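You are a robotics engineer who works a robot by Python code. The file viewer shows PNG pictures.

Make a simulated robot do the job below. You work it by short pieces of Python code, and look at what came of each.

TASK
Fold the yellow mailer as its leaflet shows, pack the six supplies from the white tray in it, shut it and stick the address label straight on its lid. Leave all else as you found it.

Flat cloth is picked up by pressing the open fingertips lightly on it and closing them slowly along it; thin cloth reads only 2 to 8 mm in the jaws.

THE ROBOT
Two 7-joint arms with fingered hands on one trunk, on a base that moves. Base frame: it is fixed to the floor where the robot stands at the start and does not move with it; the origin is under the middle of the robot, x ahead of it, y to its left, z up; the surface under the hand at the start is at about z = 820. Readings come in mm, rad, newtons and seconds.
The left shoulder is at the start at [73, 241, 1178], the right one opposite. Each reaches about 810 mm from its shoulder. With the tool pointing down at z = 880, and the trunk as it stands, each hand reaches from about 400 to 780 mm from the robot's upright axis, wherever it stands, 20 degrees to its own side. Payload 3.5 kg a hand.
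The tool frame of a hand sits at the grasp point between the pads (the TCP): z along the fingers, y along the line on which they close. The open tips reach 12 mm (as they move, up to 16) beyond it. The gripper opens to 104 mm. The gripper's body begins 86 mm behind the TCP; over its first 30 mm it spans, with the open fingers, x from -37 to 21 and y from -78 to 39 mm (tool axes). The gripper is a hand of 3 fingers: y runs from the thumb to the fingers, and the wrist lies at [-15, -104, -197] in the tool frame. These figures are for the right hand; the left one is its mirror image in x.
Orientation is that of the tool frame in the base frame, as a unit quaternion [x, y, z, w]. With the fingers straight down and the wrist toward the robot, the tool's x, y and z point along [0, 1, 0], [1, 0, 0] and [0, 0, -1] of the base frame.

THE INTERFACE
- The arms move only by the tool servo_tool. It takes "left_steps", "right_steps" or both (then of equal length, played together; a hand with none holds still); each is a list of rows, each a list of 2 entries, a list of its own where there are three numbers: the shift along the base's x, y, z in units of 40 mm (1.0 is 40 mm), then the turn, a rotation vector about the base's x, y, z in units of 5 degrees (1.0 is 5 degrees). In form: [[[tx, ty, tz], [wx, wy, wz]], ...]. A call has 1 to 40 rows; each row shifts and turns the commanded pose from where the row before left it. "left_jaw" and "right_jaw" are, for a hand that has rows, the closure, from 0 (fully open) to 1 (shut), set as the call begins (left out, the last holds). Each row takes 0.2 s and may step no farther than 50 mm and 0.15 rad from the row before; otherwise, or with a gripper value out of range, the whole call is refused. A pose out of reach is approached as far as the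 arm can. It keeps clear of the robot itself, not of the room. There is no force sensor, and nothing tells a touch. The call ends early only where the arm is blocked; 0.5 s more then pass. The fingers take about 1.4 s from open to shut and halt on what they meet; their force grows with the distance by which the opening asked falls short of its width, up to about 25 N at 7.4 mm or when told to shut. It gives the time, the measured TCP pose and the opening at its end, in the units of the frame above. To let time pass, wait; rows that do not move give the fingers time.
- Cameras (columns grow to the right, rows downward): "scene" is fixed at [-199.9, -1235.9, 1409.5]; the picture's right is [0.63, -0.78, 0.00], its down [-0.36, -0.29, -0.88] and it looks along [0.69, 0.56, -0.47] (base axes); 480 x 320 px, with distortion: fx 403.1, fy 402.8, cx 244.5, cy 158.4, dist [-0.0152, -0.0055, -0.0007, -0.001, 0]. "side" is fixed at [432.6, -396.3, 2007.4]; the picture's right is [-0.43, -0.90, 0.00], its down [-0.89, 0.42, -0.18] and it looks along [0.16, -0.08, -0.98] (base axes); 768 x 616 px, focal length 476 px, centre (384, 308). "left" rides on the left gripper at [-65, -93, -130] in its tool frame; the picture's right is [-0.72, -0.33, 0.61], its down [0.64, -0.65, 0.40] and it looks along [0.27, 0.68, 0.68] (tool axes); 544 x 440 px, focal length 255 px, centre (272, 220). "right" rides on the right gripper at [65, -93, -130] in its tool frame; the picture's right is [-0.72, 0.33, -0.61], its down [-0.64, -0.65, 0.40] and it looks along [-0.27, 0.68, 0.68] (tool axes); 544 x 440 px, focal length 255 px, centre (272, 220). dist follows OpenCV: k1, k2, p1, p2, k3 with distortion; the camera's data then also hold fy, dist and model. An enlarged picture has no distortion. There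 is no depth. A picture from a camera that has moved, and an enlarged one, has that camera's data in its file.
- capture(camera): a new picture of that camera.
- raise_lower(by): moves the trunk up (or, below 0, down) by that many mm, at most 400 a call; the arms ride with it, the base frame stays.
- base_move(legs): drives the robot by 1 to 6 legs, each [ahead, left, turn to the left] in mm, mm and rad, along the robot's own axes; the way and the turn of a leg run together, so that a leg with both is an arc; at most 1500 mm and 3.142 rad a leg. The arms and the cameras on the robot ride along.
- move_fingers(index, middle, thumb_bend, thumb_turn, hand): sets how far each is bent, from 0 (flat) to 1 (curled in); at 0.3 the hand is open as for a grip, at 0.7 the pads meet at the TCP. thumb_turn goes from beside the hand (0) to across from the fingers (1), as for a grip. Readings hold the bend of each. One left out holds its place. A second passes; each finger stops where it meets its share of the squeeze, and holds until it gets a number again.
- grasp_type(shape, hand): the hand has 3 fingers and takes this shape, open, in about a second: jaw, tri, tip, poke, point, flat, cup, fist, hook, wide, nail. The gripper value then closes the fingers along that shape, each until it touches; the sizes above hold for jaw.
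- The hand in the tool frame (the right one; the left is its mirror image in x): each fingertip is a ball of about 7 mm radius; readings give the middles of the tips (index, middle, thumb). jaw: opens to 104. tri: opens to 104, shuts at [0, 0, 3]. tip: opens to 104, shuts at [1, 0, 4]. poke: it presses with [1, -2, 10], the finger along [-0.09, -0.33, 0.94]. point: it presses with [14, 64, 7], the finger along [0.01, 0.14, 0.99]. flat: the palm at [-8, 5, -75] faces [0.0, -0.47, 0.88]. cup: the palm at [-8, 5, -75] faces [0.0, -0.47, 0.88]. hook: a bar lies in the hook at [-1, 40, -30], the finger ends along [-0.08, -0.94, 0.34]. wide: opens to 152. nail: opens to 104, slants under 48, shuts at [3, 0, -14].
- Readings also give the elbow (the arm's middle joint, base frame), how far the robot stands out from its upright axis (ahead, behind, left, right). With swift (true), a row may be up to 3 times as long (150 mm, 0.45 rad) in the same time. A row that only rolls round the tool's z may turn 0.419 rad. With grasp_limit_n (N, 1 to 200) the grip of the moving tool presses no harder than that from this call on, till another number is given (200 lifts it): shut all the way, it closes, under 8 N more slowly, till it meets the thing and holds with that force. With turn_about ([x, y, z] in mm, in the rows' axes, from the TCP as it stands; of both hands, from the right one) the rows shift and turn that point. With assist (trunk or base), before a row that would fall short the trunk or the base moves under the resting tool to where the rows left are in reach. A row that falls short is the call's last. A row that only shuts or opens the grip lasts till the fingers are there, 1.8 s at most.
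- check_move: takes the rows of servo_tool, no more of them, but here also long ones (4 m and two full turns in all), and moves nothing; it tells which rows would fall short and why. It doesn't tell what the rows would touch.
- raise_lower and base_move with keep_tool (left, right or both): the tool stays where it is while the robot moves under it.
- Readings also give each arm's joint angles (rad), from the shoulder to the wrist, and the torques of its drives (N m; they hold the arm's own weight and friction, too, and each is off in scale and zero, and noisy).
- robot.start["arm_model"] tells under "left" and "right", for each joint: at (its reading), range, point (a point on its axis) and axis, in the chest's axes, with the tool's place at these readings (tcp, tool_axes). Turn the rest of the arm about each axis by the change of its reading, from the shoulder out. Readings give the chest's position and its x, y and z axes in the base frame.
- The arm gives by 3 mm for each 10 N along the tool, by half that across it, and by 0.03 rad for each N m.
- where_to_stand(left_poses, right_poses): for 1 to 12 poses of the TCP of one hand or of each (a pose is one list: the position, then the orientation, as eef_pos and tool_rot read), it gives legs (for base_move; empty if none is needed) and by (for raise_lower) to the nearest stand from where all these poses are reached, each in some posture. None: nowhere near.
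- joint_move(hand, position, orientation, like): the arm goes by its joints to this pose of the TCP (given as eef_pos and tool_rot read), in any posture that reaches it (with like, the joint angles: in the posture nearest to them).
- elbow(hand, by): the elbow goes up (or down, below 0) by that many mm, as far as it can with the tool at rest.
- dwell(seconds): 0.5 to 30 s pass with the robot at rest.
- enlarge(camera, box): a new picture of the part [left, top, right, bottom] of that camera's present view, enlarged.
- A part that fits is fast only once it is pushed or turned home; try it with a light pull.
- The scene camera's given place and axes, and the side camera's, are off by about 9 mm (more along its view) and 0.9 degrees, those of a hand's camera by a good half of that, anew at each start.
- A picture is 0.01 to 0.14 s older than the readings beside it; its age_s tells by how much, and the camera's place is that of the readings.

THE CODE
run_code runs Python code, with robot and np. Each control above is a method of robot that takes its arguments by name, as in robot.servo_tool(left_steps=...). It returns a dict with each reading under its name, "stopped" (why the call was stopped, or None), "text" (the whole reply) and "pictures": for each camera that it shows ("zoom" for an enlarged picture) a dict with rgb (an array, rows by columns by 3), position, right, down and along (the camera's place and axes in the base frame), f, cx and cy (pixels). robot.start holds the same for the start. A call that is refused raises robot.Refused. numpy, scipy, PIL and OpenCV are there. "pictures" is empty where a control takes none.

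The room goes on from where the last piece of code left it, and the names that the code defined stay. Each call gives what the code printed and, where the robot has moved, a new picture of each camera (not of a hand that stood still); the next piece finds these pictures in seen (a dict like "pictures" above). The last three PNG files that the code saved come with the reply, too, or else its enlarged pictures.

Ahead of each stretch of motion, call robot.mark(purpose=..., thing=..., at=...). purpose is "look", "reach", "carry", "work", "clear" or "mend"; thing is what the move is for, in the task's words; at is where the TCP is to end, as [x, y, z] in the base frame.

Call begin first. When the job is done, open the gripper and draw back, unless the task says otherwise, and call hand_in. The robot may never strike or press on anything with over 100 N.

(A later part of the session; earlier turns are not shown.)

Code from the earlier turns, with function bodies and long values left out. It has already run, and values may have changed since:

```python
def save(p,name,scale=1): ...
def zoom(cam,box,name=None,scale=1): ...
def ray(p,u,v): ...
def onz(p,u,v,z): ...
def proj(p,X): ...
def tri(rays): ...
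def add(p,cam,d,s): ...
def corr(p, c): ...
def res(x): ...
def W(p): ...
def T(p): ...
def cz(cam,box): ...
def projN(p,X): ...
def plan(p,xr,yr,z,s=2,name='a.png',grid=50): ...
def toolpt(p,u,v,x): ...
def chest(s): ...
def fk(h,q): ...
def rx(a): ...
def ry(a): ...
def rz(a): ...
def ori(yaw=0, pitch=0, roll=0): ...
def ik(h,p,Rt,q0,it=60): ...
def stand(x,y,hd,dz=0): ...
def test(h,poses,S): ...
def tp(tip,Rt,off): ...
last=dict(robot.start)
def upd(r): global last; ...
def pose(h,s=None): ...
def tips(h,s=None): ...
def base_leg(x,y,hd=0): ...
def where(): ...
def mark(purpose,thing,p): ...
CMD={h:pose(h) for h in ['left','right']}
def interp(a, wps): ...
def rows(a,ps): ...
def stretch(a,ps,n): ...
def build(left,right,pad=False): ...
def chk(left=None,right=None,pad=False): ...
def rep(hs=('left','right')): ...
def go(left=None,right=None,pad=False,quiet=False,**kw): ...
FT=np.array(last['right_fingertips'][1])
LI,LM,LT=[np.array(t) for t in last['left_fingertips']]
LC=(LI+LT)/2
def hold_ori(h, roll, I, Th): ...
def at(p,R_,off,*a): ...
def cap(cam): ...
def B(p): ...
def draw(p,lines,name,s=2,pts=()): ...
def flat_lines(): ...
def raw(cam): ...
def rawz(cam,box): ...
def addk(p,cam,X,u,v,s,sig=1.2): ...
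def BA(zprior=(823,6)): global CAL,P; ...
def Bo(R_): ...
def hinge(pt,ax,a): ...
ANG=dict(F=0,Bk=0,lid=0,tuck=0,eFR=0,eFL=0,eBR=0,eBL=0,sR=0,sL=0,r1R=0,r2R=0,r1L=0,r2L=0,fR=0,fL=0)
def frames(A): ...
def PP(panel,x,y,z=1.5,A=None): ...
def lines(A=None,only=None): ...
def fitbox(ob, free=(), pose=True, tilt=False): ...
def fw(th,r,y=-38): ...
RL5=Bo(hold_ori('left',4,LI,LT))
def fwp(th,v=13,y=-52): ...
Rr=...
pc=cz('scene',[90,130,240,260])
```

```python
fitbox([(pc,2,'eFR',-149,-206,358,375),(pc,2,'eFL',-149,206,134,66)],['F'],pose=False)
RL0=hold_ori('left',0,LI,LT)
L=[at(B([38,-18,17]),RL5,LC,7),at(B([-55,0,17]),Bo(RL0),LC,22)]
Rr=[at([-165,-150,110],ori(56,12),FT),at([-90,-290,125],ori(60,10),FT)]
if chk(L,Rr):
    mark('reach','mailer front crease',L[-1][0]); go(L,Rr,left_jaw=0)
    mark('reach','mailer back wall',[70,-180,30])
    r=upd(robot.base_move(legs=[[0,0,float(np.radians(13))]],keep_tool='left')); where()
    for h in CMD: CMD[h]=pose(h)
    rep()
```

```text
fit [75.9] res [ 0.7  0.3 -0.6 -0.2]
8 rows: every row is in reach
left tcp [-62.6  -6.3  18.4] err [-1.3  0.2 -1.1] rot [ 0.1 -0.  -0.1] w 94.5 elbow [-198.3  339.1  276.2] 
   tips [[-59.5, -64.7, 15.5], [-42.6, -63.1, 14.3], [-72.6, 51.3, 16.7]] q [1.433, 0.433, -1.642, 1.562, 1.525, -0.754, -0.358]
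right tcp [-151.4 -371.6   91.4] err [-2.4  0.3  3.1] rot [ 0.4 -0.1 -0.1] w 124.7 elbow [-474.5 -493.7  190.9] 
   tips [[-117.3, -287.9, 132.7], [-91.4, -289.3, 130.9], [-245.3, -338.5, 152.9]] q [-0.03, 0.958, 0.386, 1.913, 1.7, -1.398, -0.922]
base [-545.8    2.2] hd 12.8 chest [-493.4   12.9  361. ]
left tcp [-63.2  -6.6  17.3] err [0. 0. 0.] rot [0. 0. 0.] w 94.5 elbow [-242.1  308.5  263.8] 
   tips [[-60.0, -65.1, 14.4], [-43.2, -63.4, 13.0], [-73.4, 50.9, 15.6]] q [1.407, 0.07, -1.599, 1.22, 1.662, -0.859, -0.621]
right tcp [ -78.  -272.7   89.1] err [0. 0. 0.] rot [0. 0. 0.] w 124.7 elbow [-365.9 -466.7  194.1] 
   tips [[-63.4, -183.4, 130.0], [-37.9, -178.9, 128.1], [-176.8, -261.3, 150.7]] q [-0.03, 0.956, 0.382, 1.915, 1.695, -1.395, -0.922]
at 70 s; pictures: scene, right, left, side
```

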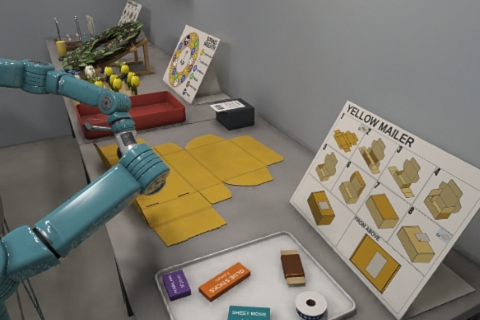

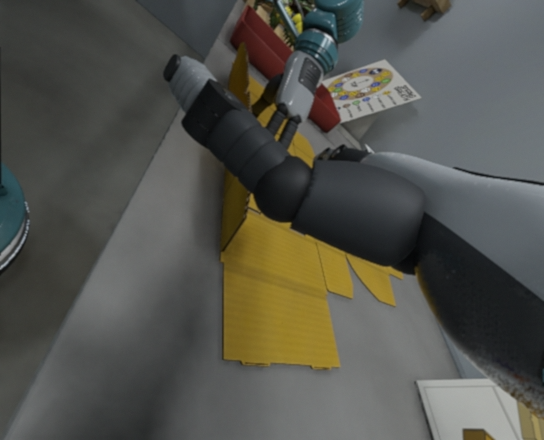

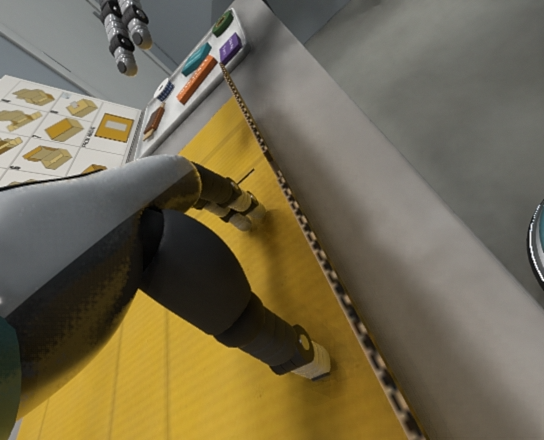

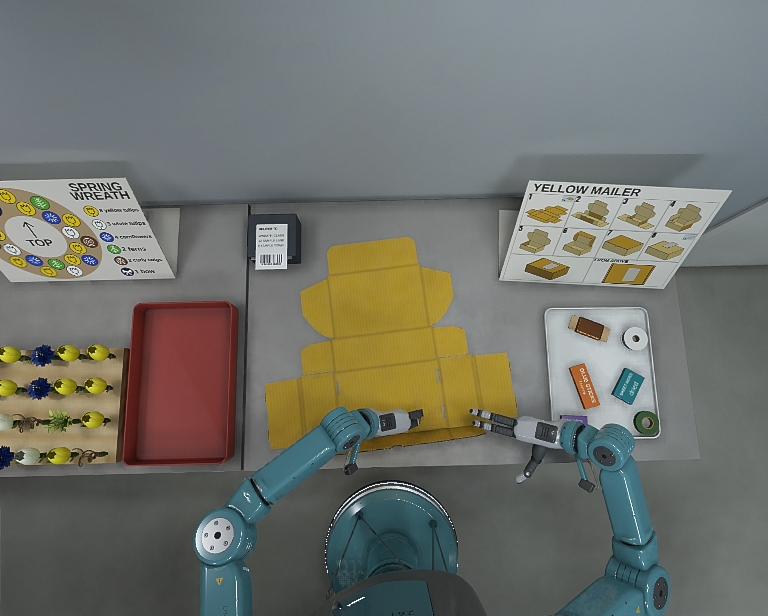

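```python
print(last['left_fingertips'],last['left_bend'],last['right_fingertips'])
FT=np.array([-10.6,106,-19.5])
L=[at(B([-74,0,13.5]),Bo(RL0),LC,10),at([-150,-3,13.5],RL0,LC,14,1.2),at([-205,0,13.5],RL0,LC,14)]
Rr=[at([62,-215,70],ori(76,8),FT)]
if chk(L,Rr):
    mark('work','yellow mailer',L[-1][0]); go(L,Rr)
BOX={'o':np.array([-127.5,0,0.]),'R':np.eye(3)}
ps=cz('side',[230,260,550,560]); draw(ps,lines(),'a.png',1.6,list(tips('left')))
```

```text
[[-6.0, 58.2, 3.2], [10.9, 59.2, 4.5], [-1.0, -58.4, 1.4]] [0.32, 0.3, 0.35, 0.97] [[12.4, 95.5, -24.4], [-10.7, 106.8, -20.5], [97.9, -7.0, -63.7]]
11 rows: every row is in reach
left tcp [-201.1   -1.2   14.8] err [ 0.6 -0.7 -1.2] rot [ 0.1  0.2 -0.1] w 94.5 elbow [-262.3  372.2  261.2] 
   tips [[-204.1, -59.6, 11.9], [-187.2, -59.7, 10.5], [-204.0, 58.4, 13.2]] q [1.407, 0.284, -1.726, 1.857, 1.312, -0.787, -0.166]
right tcp [  25.7 -312.5   37.4] err [-1.2 -0.9  1.5] rot [ 0.  -0.2  0.1] w 124.7 elbow [-266.3 -424.9  195.8] 
   tips [[35.4, -221.1, 75.0], [60.6, -215.2, 72.8], [-73.3, -304.5, 99.1]] q [0.564, 0.902, -0.073, 1.243, 1.613, -1.499, -1.292]
at 76 s; pictures: scene, right, left, side, a.png
```

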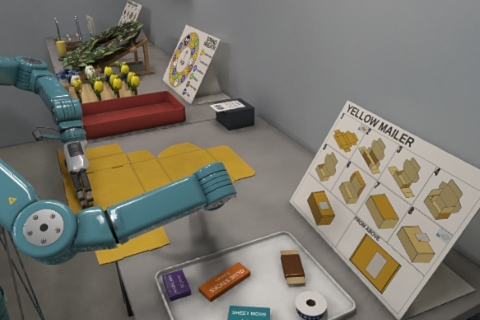

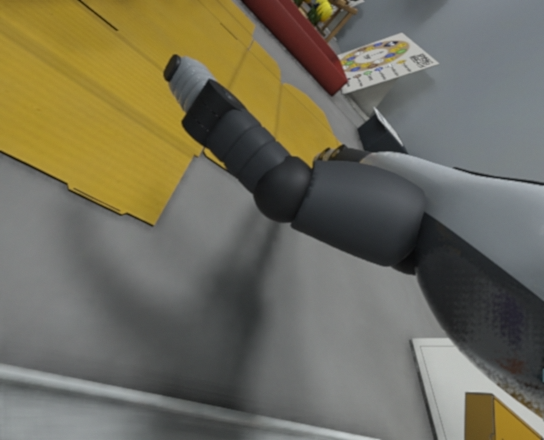

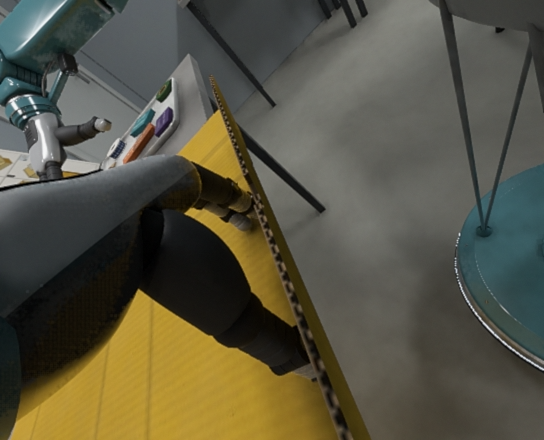

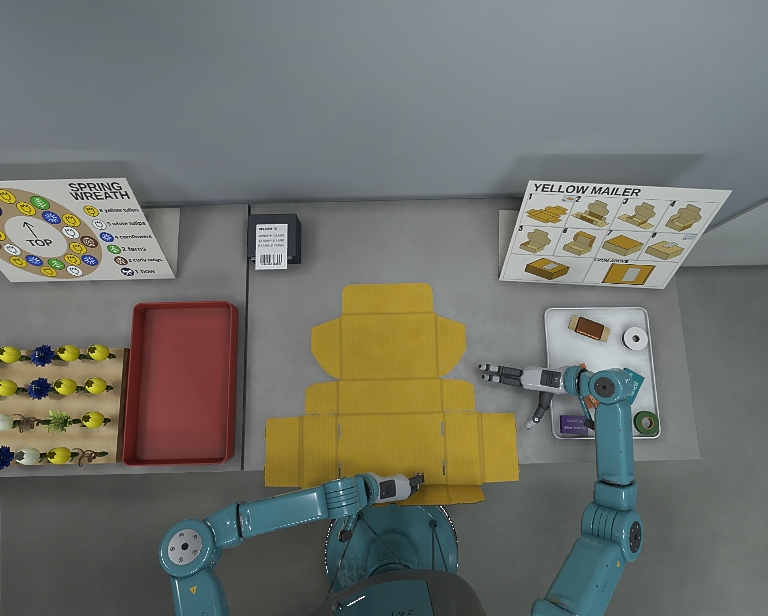

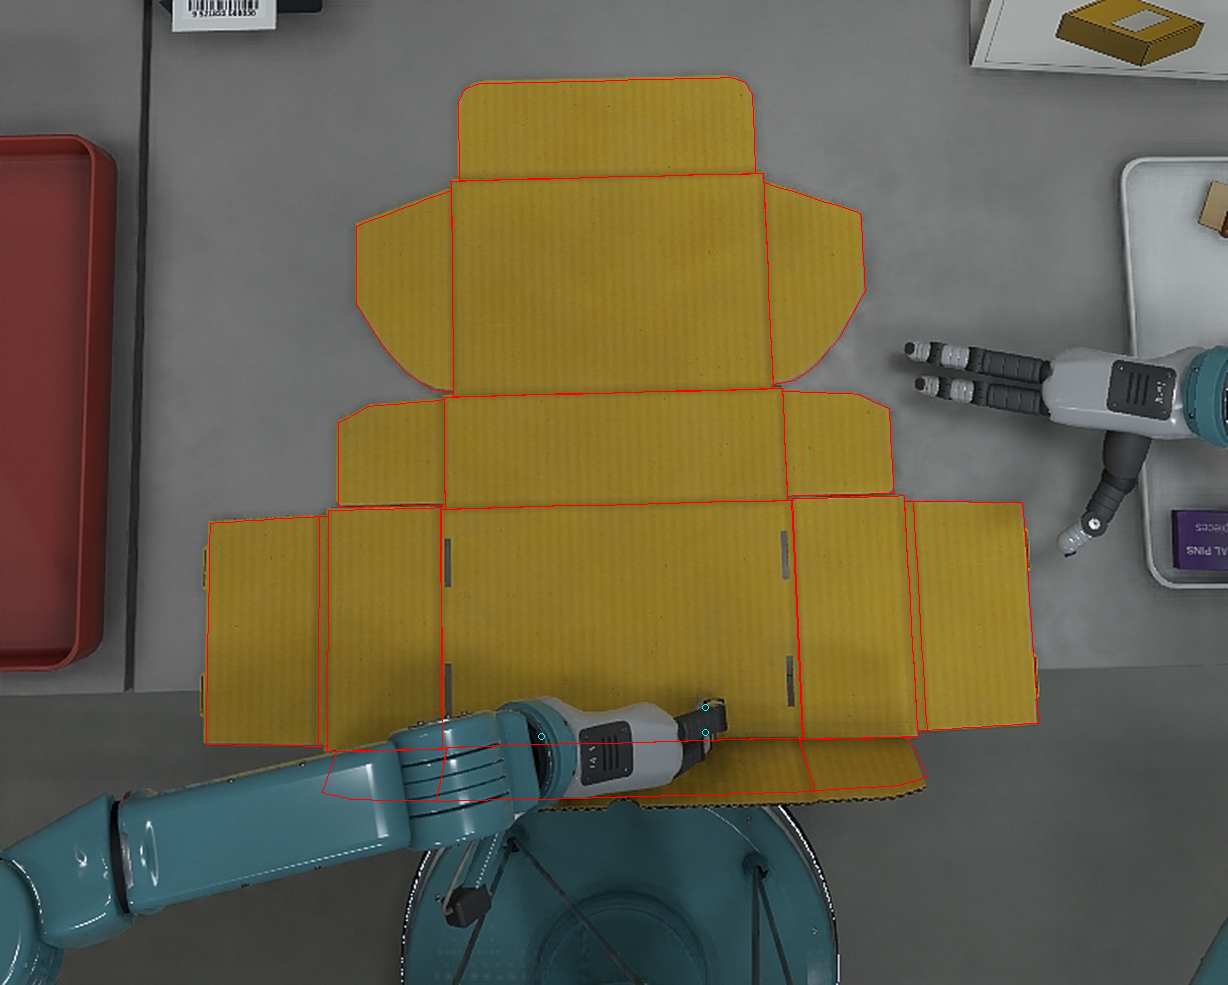

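```python
E=np.array([-167.5,0,0]); p,R_=CMD['left']; Lflat=(p.copy(),R_.copy())
def lever(a,dz): 
    Q=ry(-a); return (E+Q@(Lflat[0]-E)+[0,0,-dz],Q@Lflat[1],4,3)
mark('work','mailer base',lever(13,4)[0]); go([lever(13,4.5)])
print(last['left_fingertips'])
pc=cz('scene',[50,110,290,270]); save(pc,'a.png',2.2)
ps=cz('side',[230,260,550,560]); draw(ps,lines(),'b.png',1.4,list(tips('left')))
```

```text
left tcp [-204.4   -2.6    6.7] err [ 0.1 -2.2  3.3] rot [-0.7 -0.  -0.1] w 93.2 elbow [-277.1  379.4  244.4] 
   tips [[-206.6, -61.1, 4.0], [-189.8, -61.2, 6.6], [-207.1, 55.8, 4.3]] q [1.344, 0.325, -1.763, 2.011, 0.852, -0.785, 0.054]
[[-6.0, 58.2, 3.2], [10.9, 59.2, 4.5], [0.1, -58.6, 0.7]]
at 80 s; pictures: scene, left, side, a.png, b.png
```

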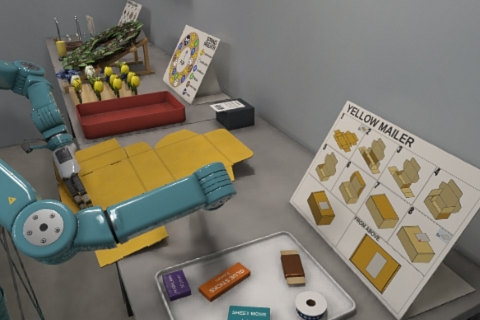

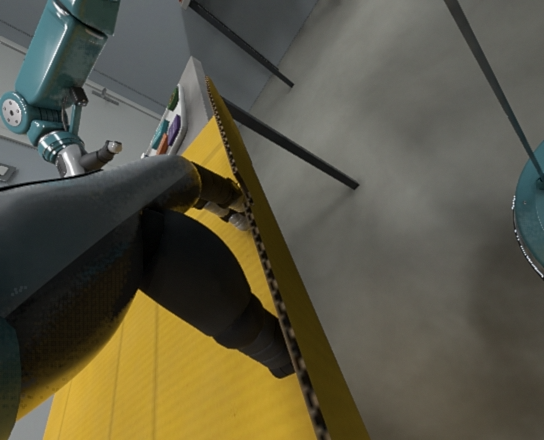

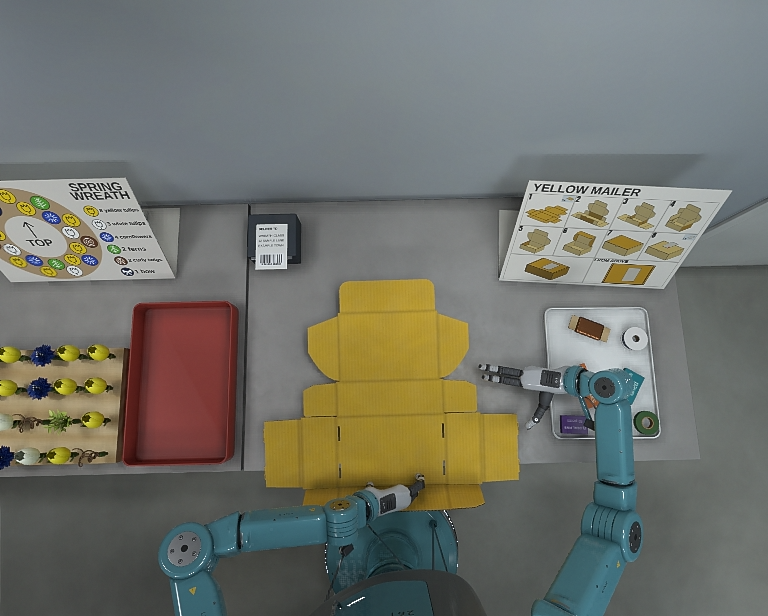

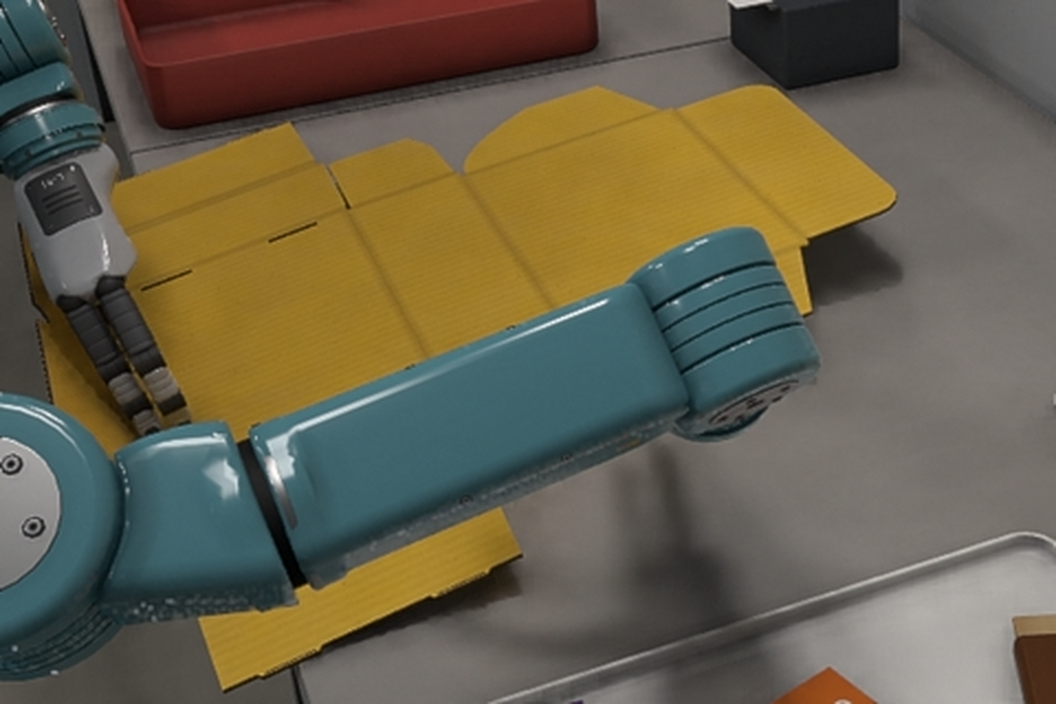

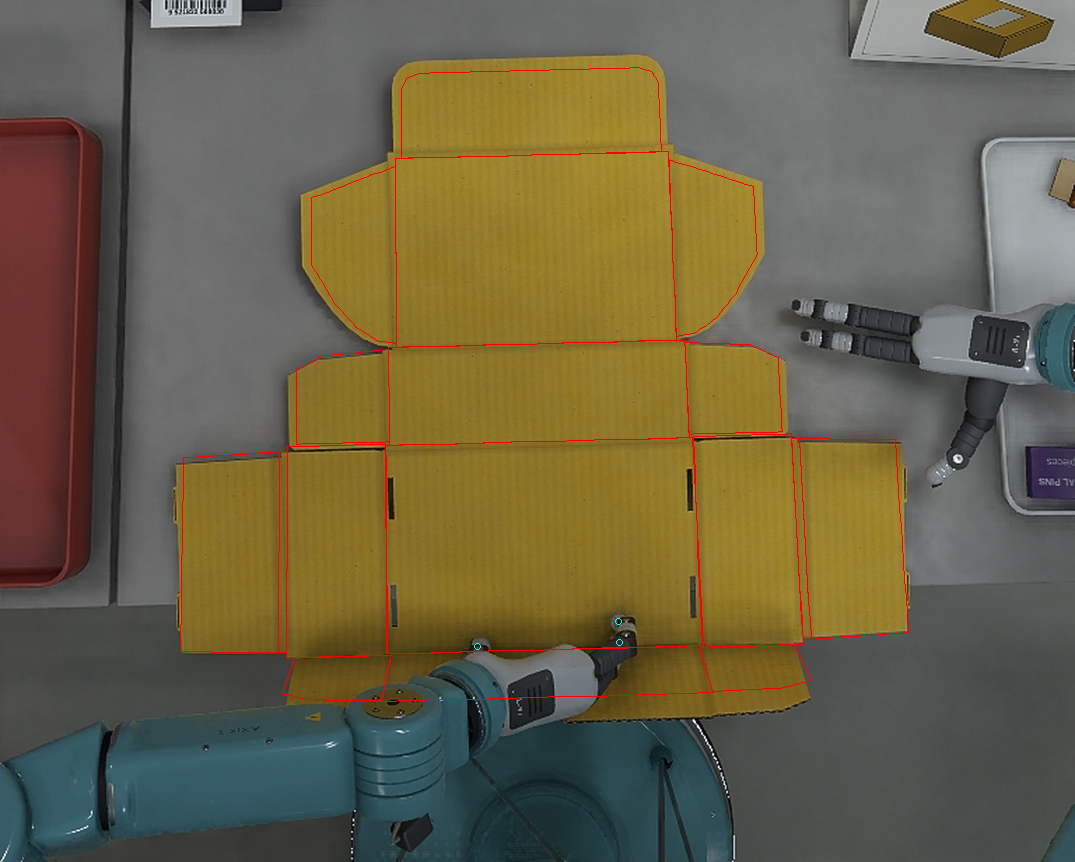

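```python
fitbox([(ps,1.4,'r2L',78,301,176,464),(ps,1.4,'r2R',78,-301,901,443),(ps,1.4,'r2R',-78,-301,909,631),(ps,1.4,'fL',297,193,301,195),(ps,1.4,'fR',297,-193,762,181),(ps,1.4,'eFR',-149,-206,809,700),(ps,1.4,'eBR',149,-206,785,361),
(pc,2.2,'fL',297,193,597,86),(pc,2.2,'r2L',78,301,291,122),(pc,2.2,'r2R',78,-301,523,555),(pc,2.2,'r2R',-78,-301,223,690),(pc,2.2,'lid',330,-120,807,243)],['F','Bk'],tilt=True)
for a in [('lid',195,-110),('fR',195,-165),('eBR',160,-183),('r2R',78,-301),('Bk',84,-127)]: print(a,PP(*a))
```

```text
fit [-128.     0.2    0.1    8.9   -9.5    0.1   67.7   -2.2] res [ 0.8 -1.4  0.5 -0.6 -1.6 -0.2  0.9 -0.2  0.4  1.2  0.5  0.  -0.5 -1.2 -0.9  0.1 -1.6  0.  -0.1 -0.2 -0.5 -0.4  0.4 -0.2]
('lid', 195, -110) [  64.9 -109.5   38.1]
('fR', 195, -165) [  65.  -164.5   38.1]
('eBR', 160, -183) [  30.3 -182.5   33.6]
('r2R', 78, -301) [ -50.7 -300.7   22.8]
('Bk', 84, -127) [ -45.2 -126.7   24. ]
at 80 s; pictures: none, as the robot has not moved
```

```python
print(ori(90,13,-8)@np.array([97.9,-7,-63.7]-FT), ori(90,13,8)@np.array([97.9,-7,-63.7]-FT))
RU=ori(90,13,8)
print('index',RU@(np.array([12.4,95.5,-24.4])-FT),'cam',RU@(np.array([65,-93,-130])-FT),'wrist',RU@(np.array([-15,-104,-197])-FT))
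```

```text
[-109.9 -120.     2.4] [-105.  -120.    32.6]
index [-22.4 -11.3   5.6] cam [ -66.1 -218.8   72.8] wrist [  21.9 -244.5  123.9]
at 80 s; pictures: none, as the robot has not moved
```

```python
Rr=[at([72,-196,30],ori(80,10,5),FT,22),at([73,-175,14],ori(84,12,8),FT,16),at([73,-110,14],ori(89,13,8),FT,14)]
if chk(None,Rr):
    mark('reach','mailer back wall',Rr[-1][0]); go(None,Rr)
pc=cz('scene',[50,110,290,270]); save(pc,'a.png',2)
ps=cz('side',[330,290,590,500]); draw(ps,lines(),'b.png',1.4,list(tips('right')))
```

```text
10 rows: every row is in reach
right tcp [  55.1 -208.1  -26. ] err [0.3 0.5 1. ] rot [ 0.1 -0.3 -0.2] w 124.7 elbow [-180.9 -314.8  200.9] 
   tips [[50.7, -120.5, 20.7], [74.0, -108.9, 16.8], [-34.2, -227.6, 47.1]] q [0.984, 0.557, -0.314, 0.585, 1.475, -1.609, -1.618]
at 85 s; pictures: scene, right, left, side, a.png, b.png
```

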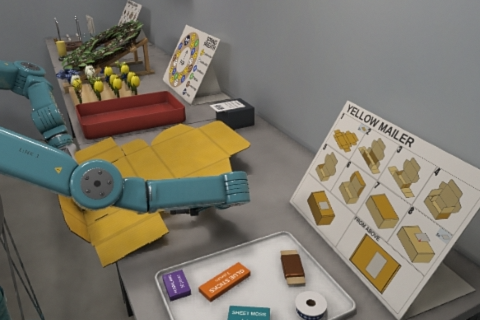

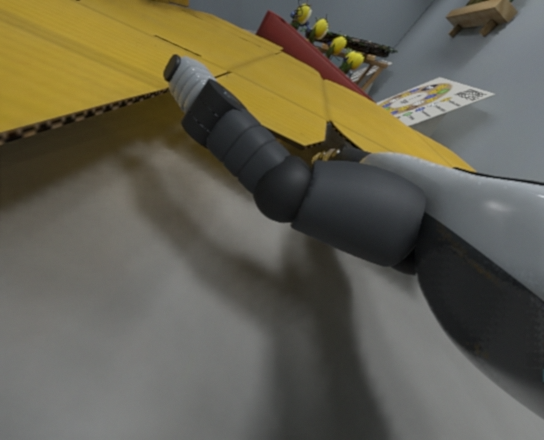

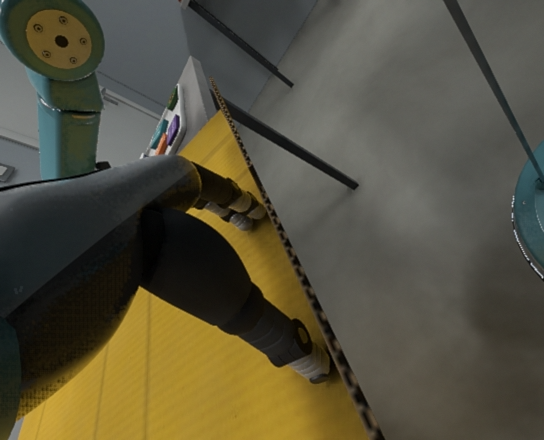

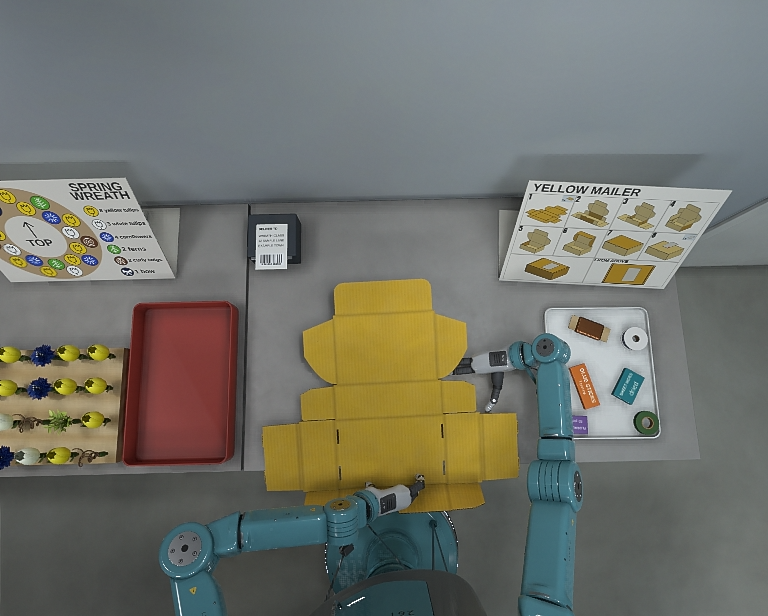

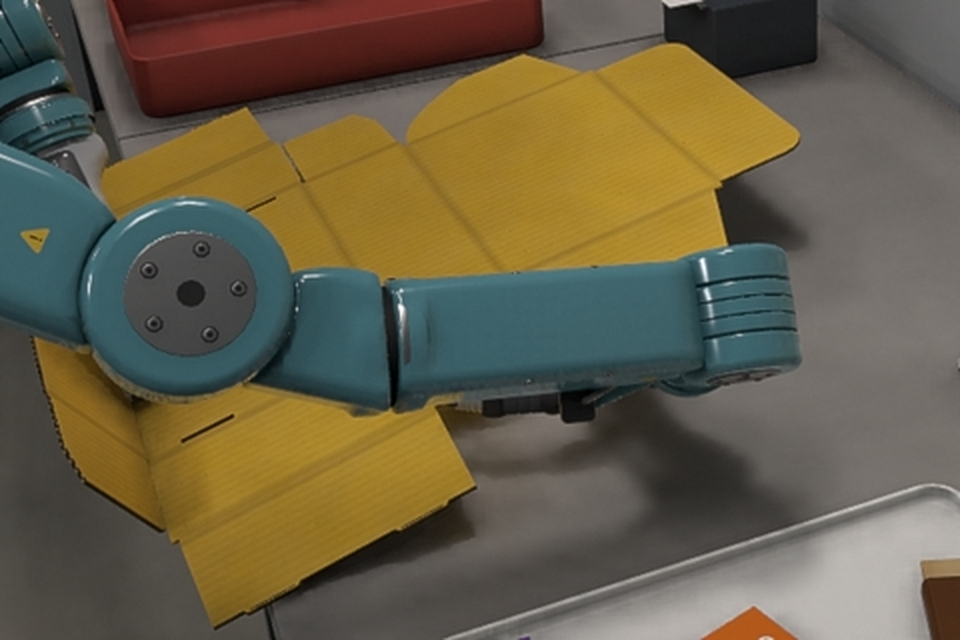

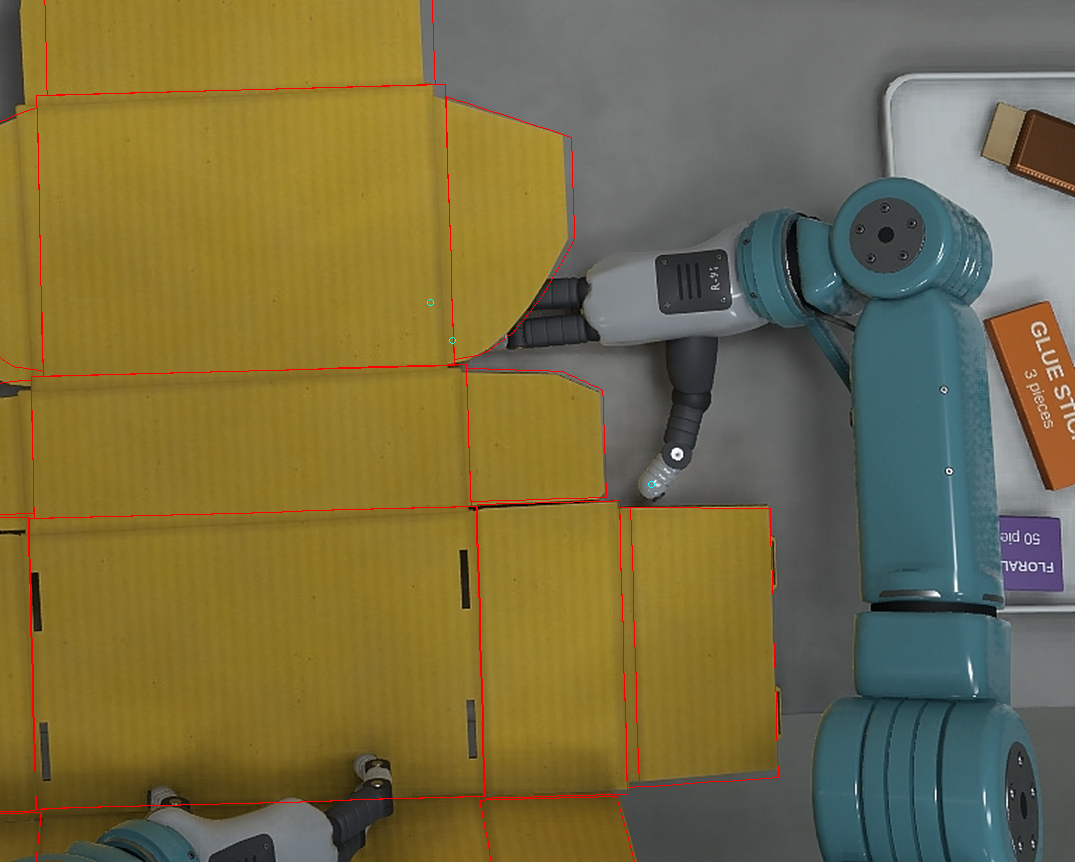

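```python
BOX={'o':np.array([-128.5,1.5,0.]),'R':rz(1.2)}
FL=np.array([10.8,103.7,-16.3])
RH=ori(-15,0,-6)
print('index',RH@(np.array([-10.9,92.1,-18.6])-FL),'thumb',RH@(np.array([-49,52,-46.3])-FL),'cam',RH@(np.array([-65,-93,-130])-FL),'wrist',RH@(np.array([15,-104,-197])-FL))
RH=ori(-15,0,6)
print('index',RH@(np.array([-10.9,92.1,-18.6])-FL),'thumb',RH@(np.array([-49,52,-46.3])-FL),'cam',RH@(np.array([-65,-93,-130])-FL),'wrist',RH@(np.array([15,-104,-197])-FL))
p,R_=CMD['left']
L1=[(p+[8,0,30],R_,15),at([-175,0,110],ori(-75,0,0),LC)]
L2=[at(B([30,-50,90]),RH,FL),at(B([40,-55,40]),RH,FL,25),at(B([40,-55,3]),RH,FL,8)]
chk(L1+L2)
```

```text
index [-16.7 -17.6   4.6] thumb [-64.5 -41.   36.1] cam [-206.4  -10.4  121. ] wrist [-194.7   76.   179.3]
index [-16.9 -18.1   0. ] thumb [-66.1 -47.1  23.6] cam [-212.6  -33.4  105.2] wrist [-204.4   39.5  180.1]
23 rows: every row is in reach
at 85 s; pictures: scene, side
```

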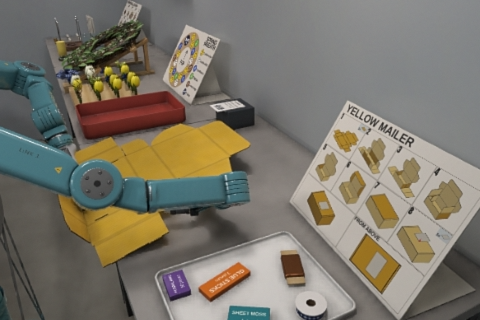

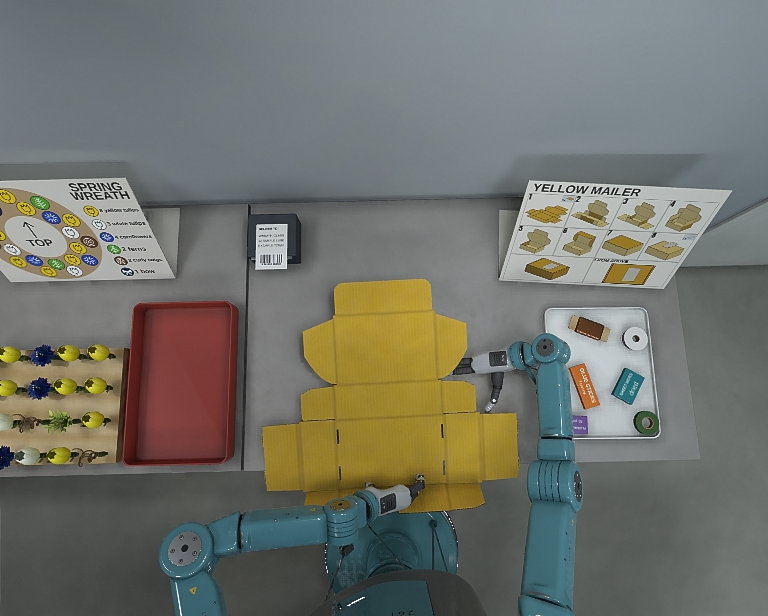

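```python
mark('clear','mailer base',L1[-1][0]); go(L1,quiet=True)
upd(robot.grasp_type(shape='flat',hand='left')); print(last['left_fingertips'])
mark('reach','mailer base',L2[-1][0]); go(L2[:2])
ps=cz('side',[230,260,550,560]); draw(ps,lines(),'a.png',1.4,list(tips('left')))
```

```text
[[-12.1, 96.7, -23.6], [11.4, 102.3, -15.1], [-50.3, 50.2, -45.6]]
left tcp [-189.   -35.3   22.7] err [ 0.9 -0.7  0. ] rot [0.  0.1 0.1] w 95.8 elbow [-270.2  263.1  193.2] 
   tips [[-99.2, -74.2, 44.8], [-84.2, -54.0, 42.8], [-147.5, -93.7, 65.7]] q [1.159, -0.052, -1.651, 1.918, 0.367, -1.707, 1.339]
at 91 s; pictures: scene, left, side, a.png
```

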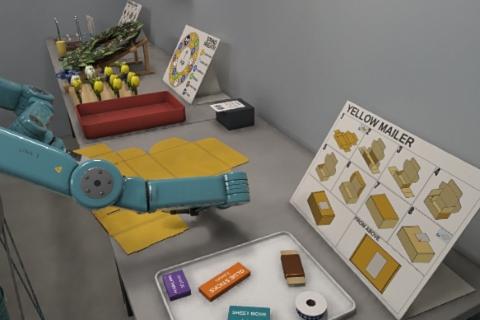

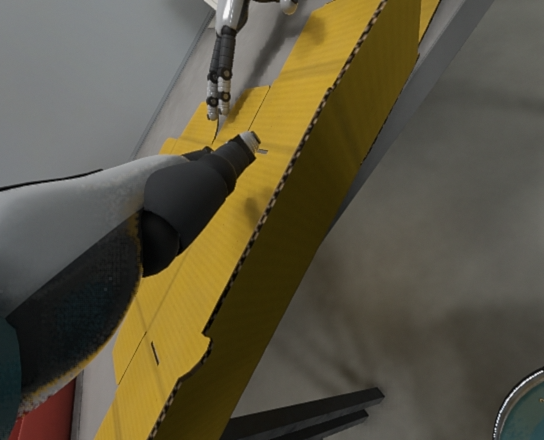

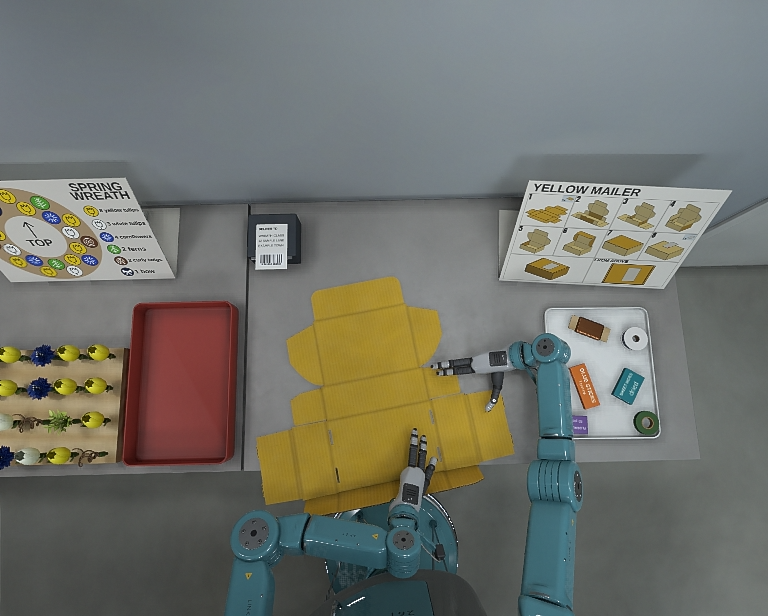

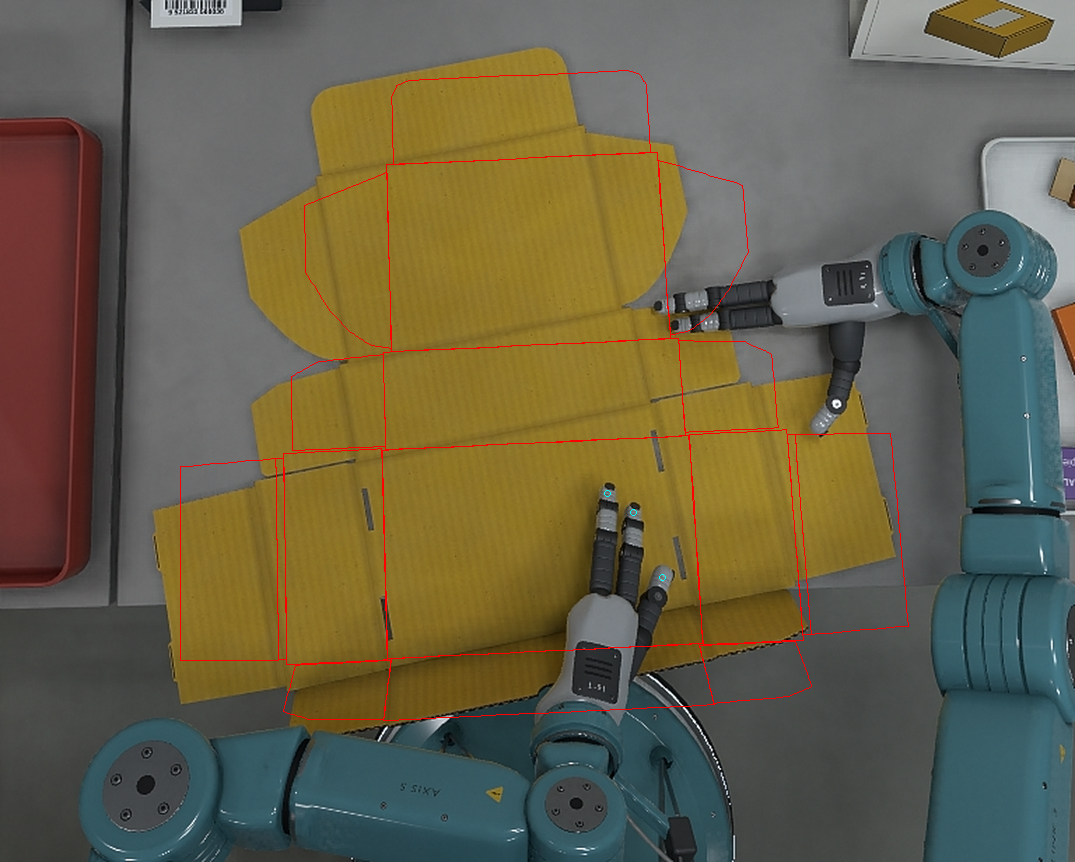

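```python
ANG['Bk']=0;BOX={'o':np.array([-125,10,0.]),'R':rz(10)}
fitbox([(ps,1.4,'r2L',78,301,153,510),(ps,1.4,'r2L',-78,301,182,703),(ps,1.4,'r2R',-78,-301,895,557),(ps,1.4,'fL',297,193,240,229),(ps,1.4,'fR',297,-193,674,145),(ps,1.4,'eFR',-149,-206,808,629)],['F'])
print(B([-77,0,0]),B([-77,59,0]),B([-77,-59,0]))
for pit,rol in((28,12),(26,10)):
    Q=ori(88,pit,rol)
    print({k:(Q@(np.array(v)-FT)).round().tolist() for k,v in dict(index=[12.4,95.5,-24.4],mcp=[-16,25,-77],thumb=[97.9,-7,-63.7],cam=[65,-93,-130],flange=[-15,-57,-132],heel=[-8,-45,-100],wrist=[-15,-104,-197]).items()})
```

```text
fit [-117.8   15.5    9.6   68.1] res [ 0.8 -0.3 -0.3 -0.7  0.3 -0.8  0.1  1.1 -0.3  1.  -0.6  0.1]
[-193.7    2.6    0. ] [-203.6   60.8    0. ] [-183.8  -55.5    0. ]
{'index': [-23.0, -11.0, 4.0], 'mcp': [4.0, -99.0, 11.0], 'thumb': [-113.0, -117.0, 9.0], 'cam': [-81.0, -225.0, 20.0], 'flange': [2.0, -197.0, 21.0], 'heel': [-8.0, -171.0, 1.0], 'wrist': [7.0, -269.0, 56.0]}
{'index': [-23.0, -11.0, 4.0], 'mcp': [5.0, -98.0, 15.0], 'thumb': [-113.0, -117.0, 9.0], 'cam': [-80.0, -225.0, 25.0], 'flange': [3.0, -196.0, 28.0], 'heel': [-7.0, -171.0, 7.0], 'wrist': [7.0, -267.0, 66.0]}
at 91 s; pictures: none, as the robot has not moved
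```

```python
mark('mend','yellow mailer',[-222,0,14])
L=[at(B([20,-40,130]),ori(-25,0,4),FL),at(B([-35,-2,75]),ori(-70,0,0),LC)]
Rr=[at([66,-150,45],ori(84,15,8),FT,15),at([50,-215,62],ori(76,22,10),FT,15)]
go(L,Rr,quiet=True)
upd(robot.grasp_type(shape='jaw',hand='left')); print(last['left_fingertips'])
L=[at(B([-55,-4,35]),rz(8)@RL0,LC),at(B([-68,-4,13.5]),rz(6)@RL0,LC,14),at([-226,0,13.5],rz(3)@RL0,LC,10)]
if chk(L): go(L)
ps=cz('side',[230,260,550,560]); BOX={'o':np.array([-150,7,0.]),'R':rz(4)}; draw(ps,lines(),'a.png',1.4,list(tips('left')))
```

```text
[[-5.9, 61.9, 1.2], [10.8, 60.9, 2.7], [-9.9, -50.0, 3.7]]
9 rows: every row is in reach
left tcp [-222.2    0.7   17.3] err [0.6 0.9 1.3] rot [0.1 0.1 0. ] w 102.0 elbow [-289.1  377.5  210.3] 
   tips [[-221.9, -58.8, 14.4], [-204.7, -58.4, 13.6], [-228.3, 58.1, 15.0]] q [1.208, 0.328, -1.553, 1.965, 1.115, -0.967, -0.08]
at 97 s; pictures: scene, right, left, side, a.png
```

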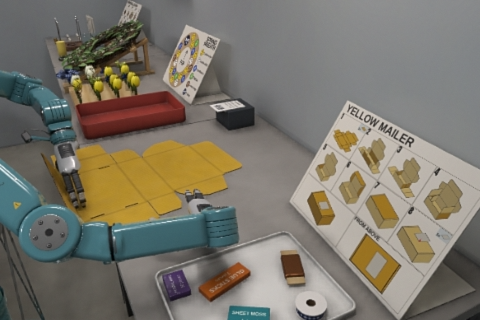

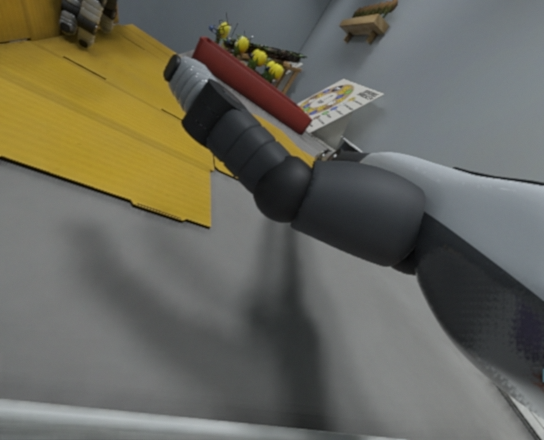

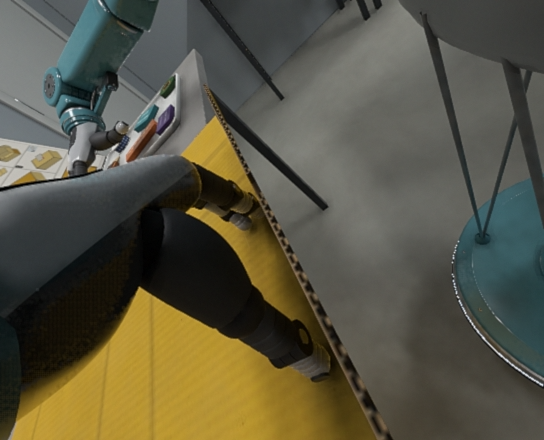

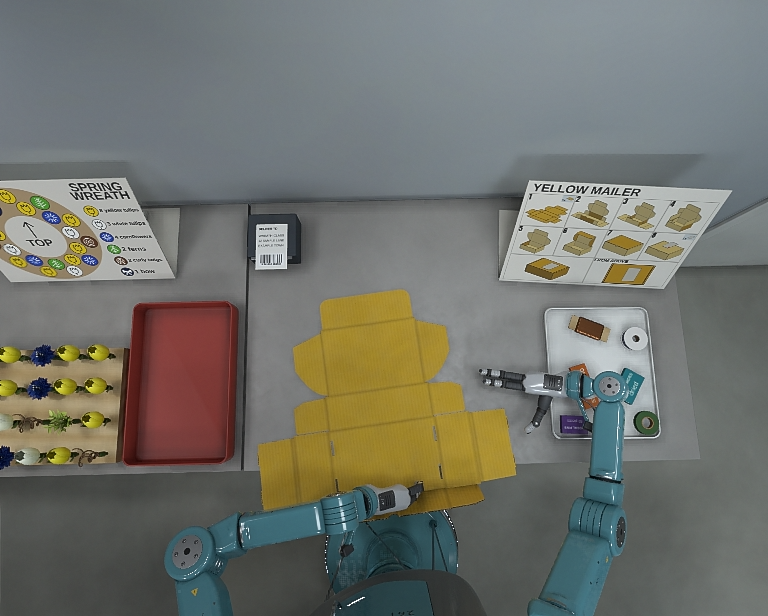

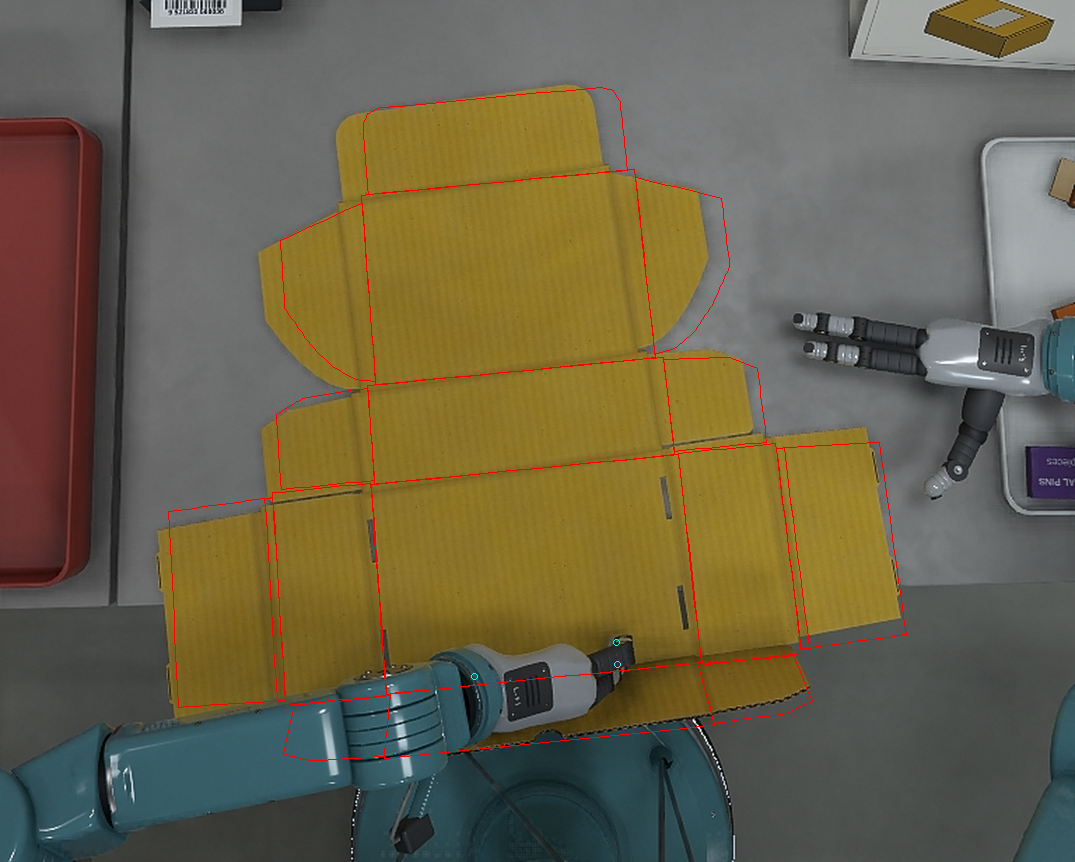

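```python
fitbox([(ps,1.4,'r2L',78,301,157,531),(ps,1.4,'r2R',78,-301,866,428),(ps,1.4,'r2R',-78,-301,901,618),(ps,1.4,'fL',297,193,259,253),(ps,1.4,'fR',297,-193,699,190),(ps,1.4,'eFR',-149,-206,807,690)],['F'])
BOXflat={k:v.copy() for k,v in BOX.items()}
p,R_=CMD['left']; Lflat=(p+[1.5,0,0],rz(2)@R_)
mark('work','mailer base',lever(16,7)[0]); go([lever(16,7.5)])
pc=cz('scene',[50,90,290,250]); save(pc,'a.png',2.2)
ps=cz('side',[230,260,550,560]); save(ps,'b.png',1.4)
```

```text
fit [-150.7   13.3    6.6   67.5] res [ 1.2 -1.1 -0.4 -0.4 -0.9  0.1 -0.2  0.2 -1.   1.5  1.2 -0.1]
left tcp [-223.7   -2.3   -5. ] err [-0.1 -2.   1.9] rot [-0.4  0.1 -0.3] w 103.8 elbow [-319.5  381.8  183.7] 
   tips [[-220.9, -61.7, -6.6], [-203.8, -59.8, -3.0], [-230.5, 54.9, -10.0]] q [1.075, 0.372, -1.614, 2.107, 0.597, -0.955, 0.063]
at 98 s; pictures: scene, left, side, a.png, b.png
```

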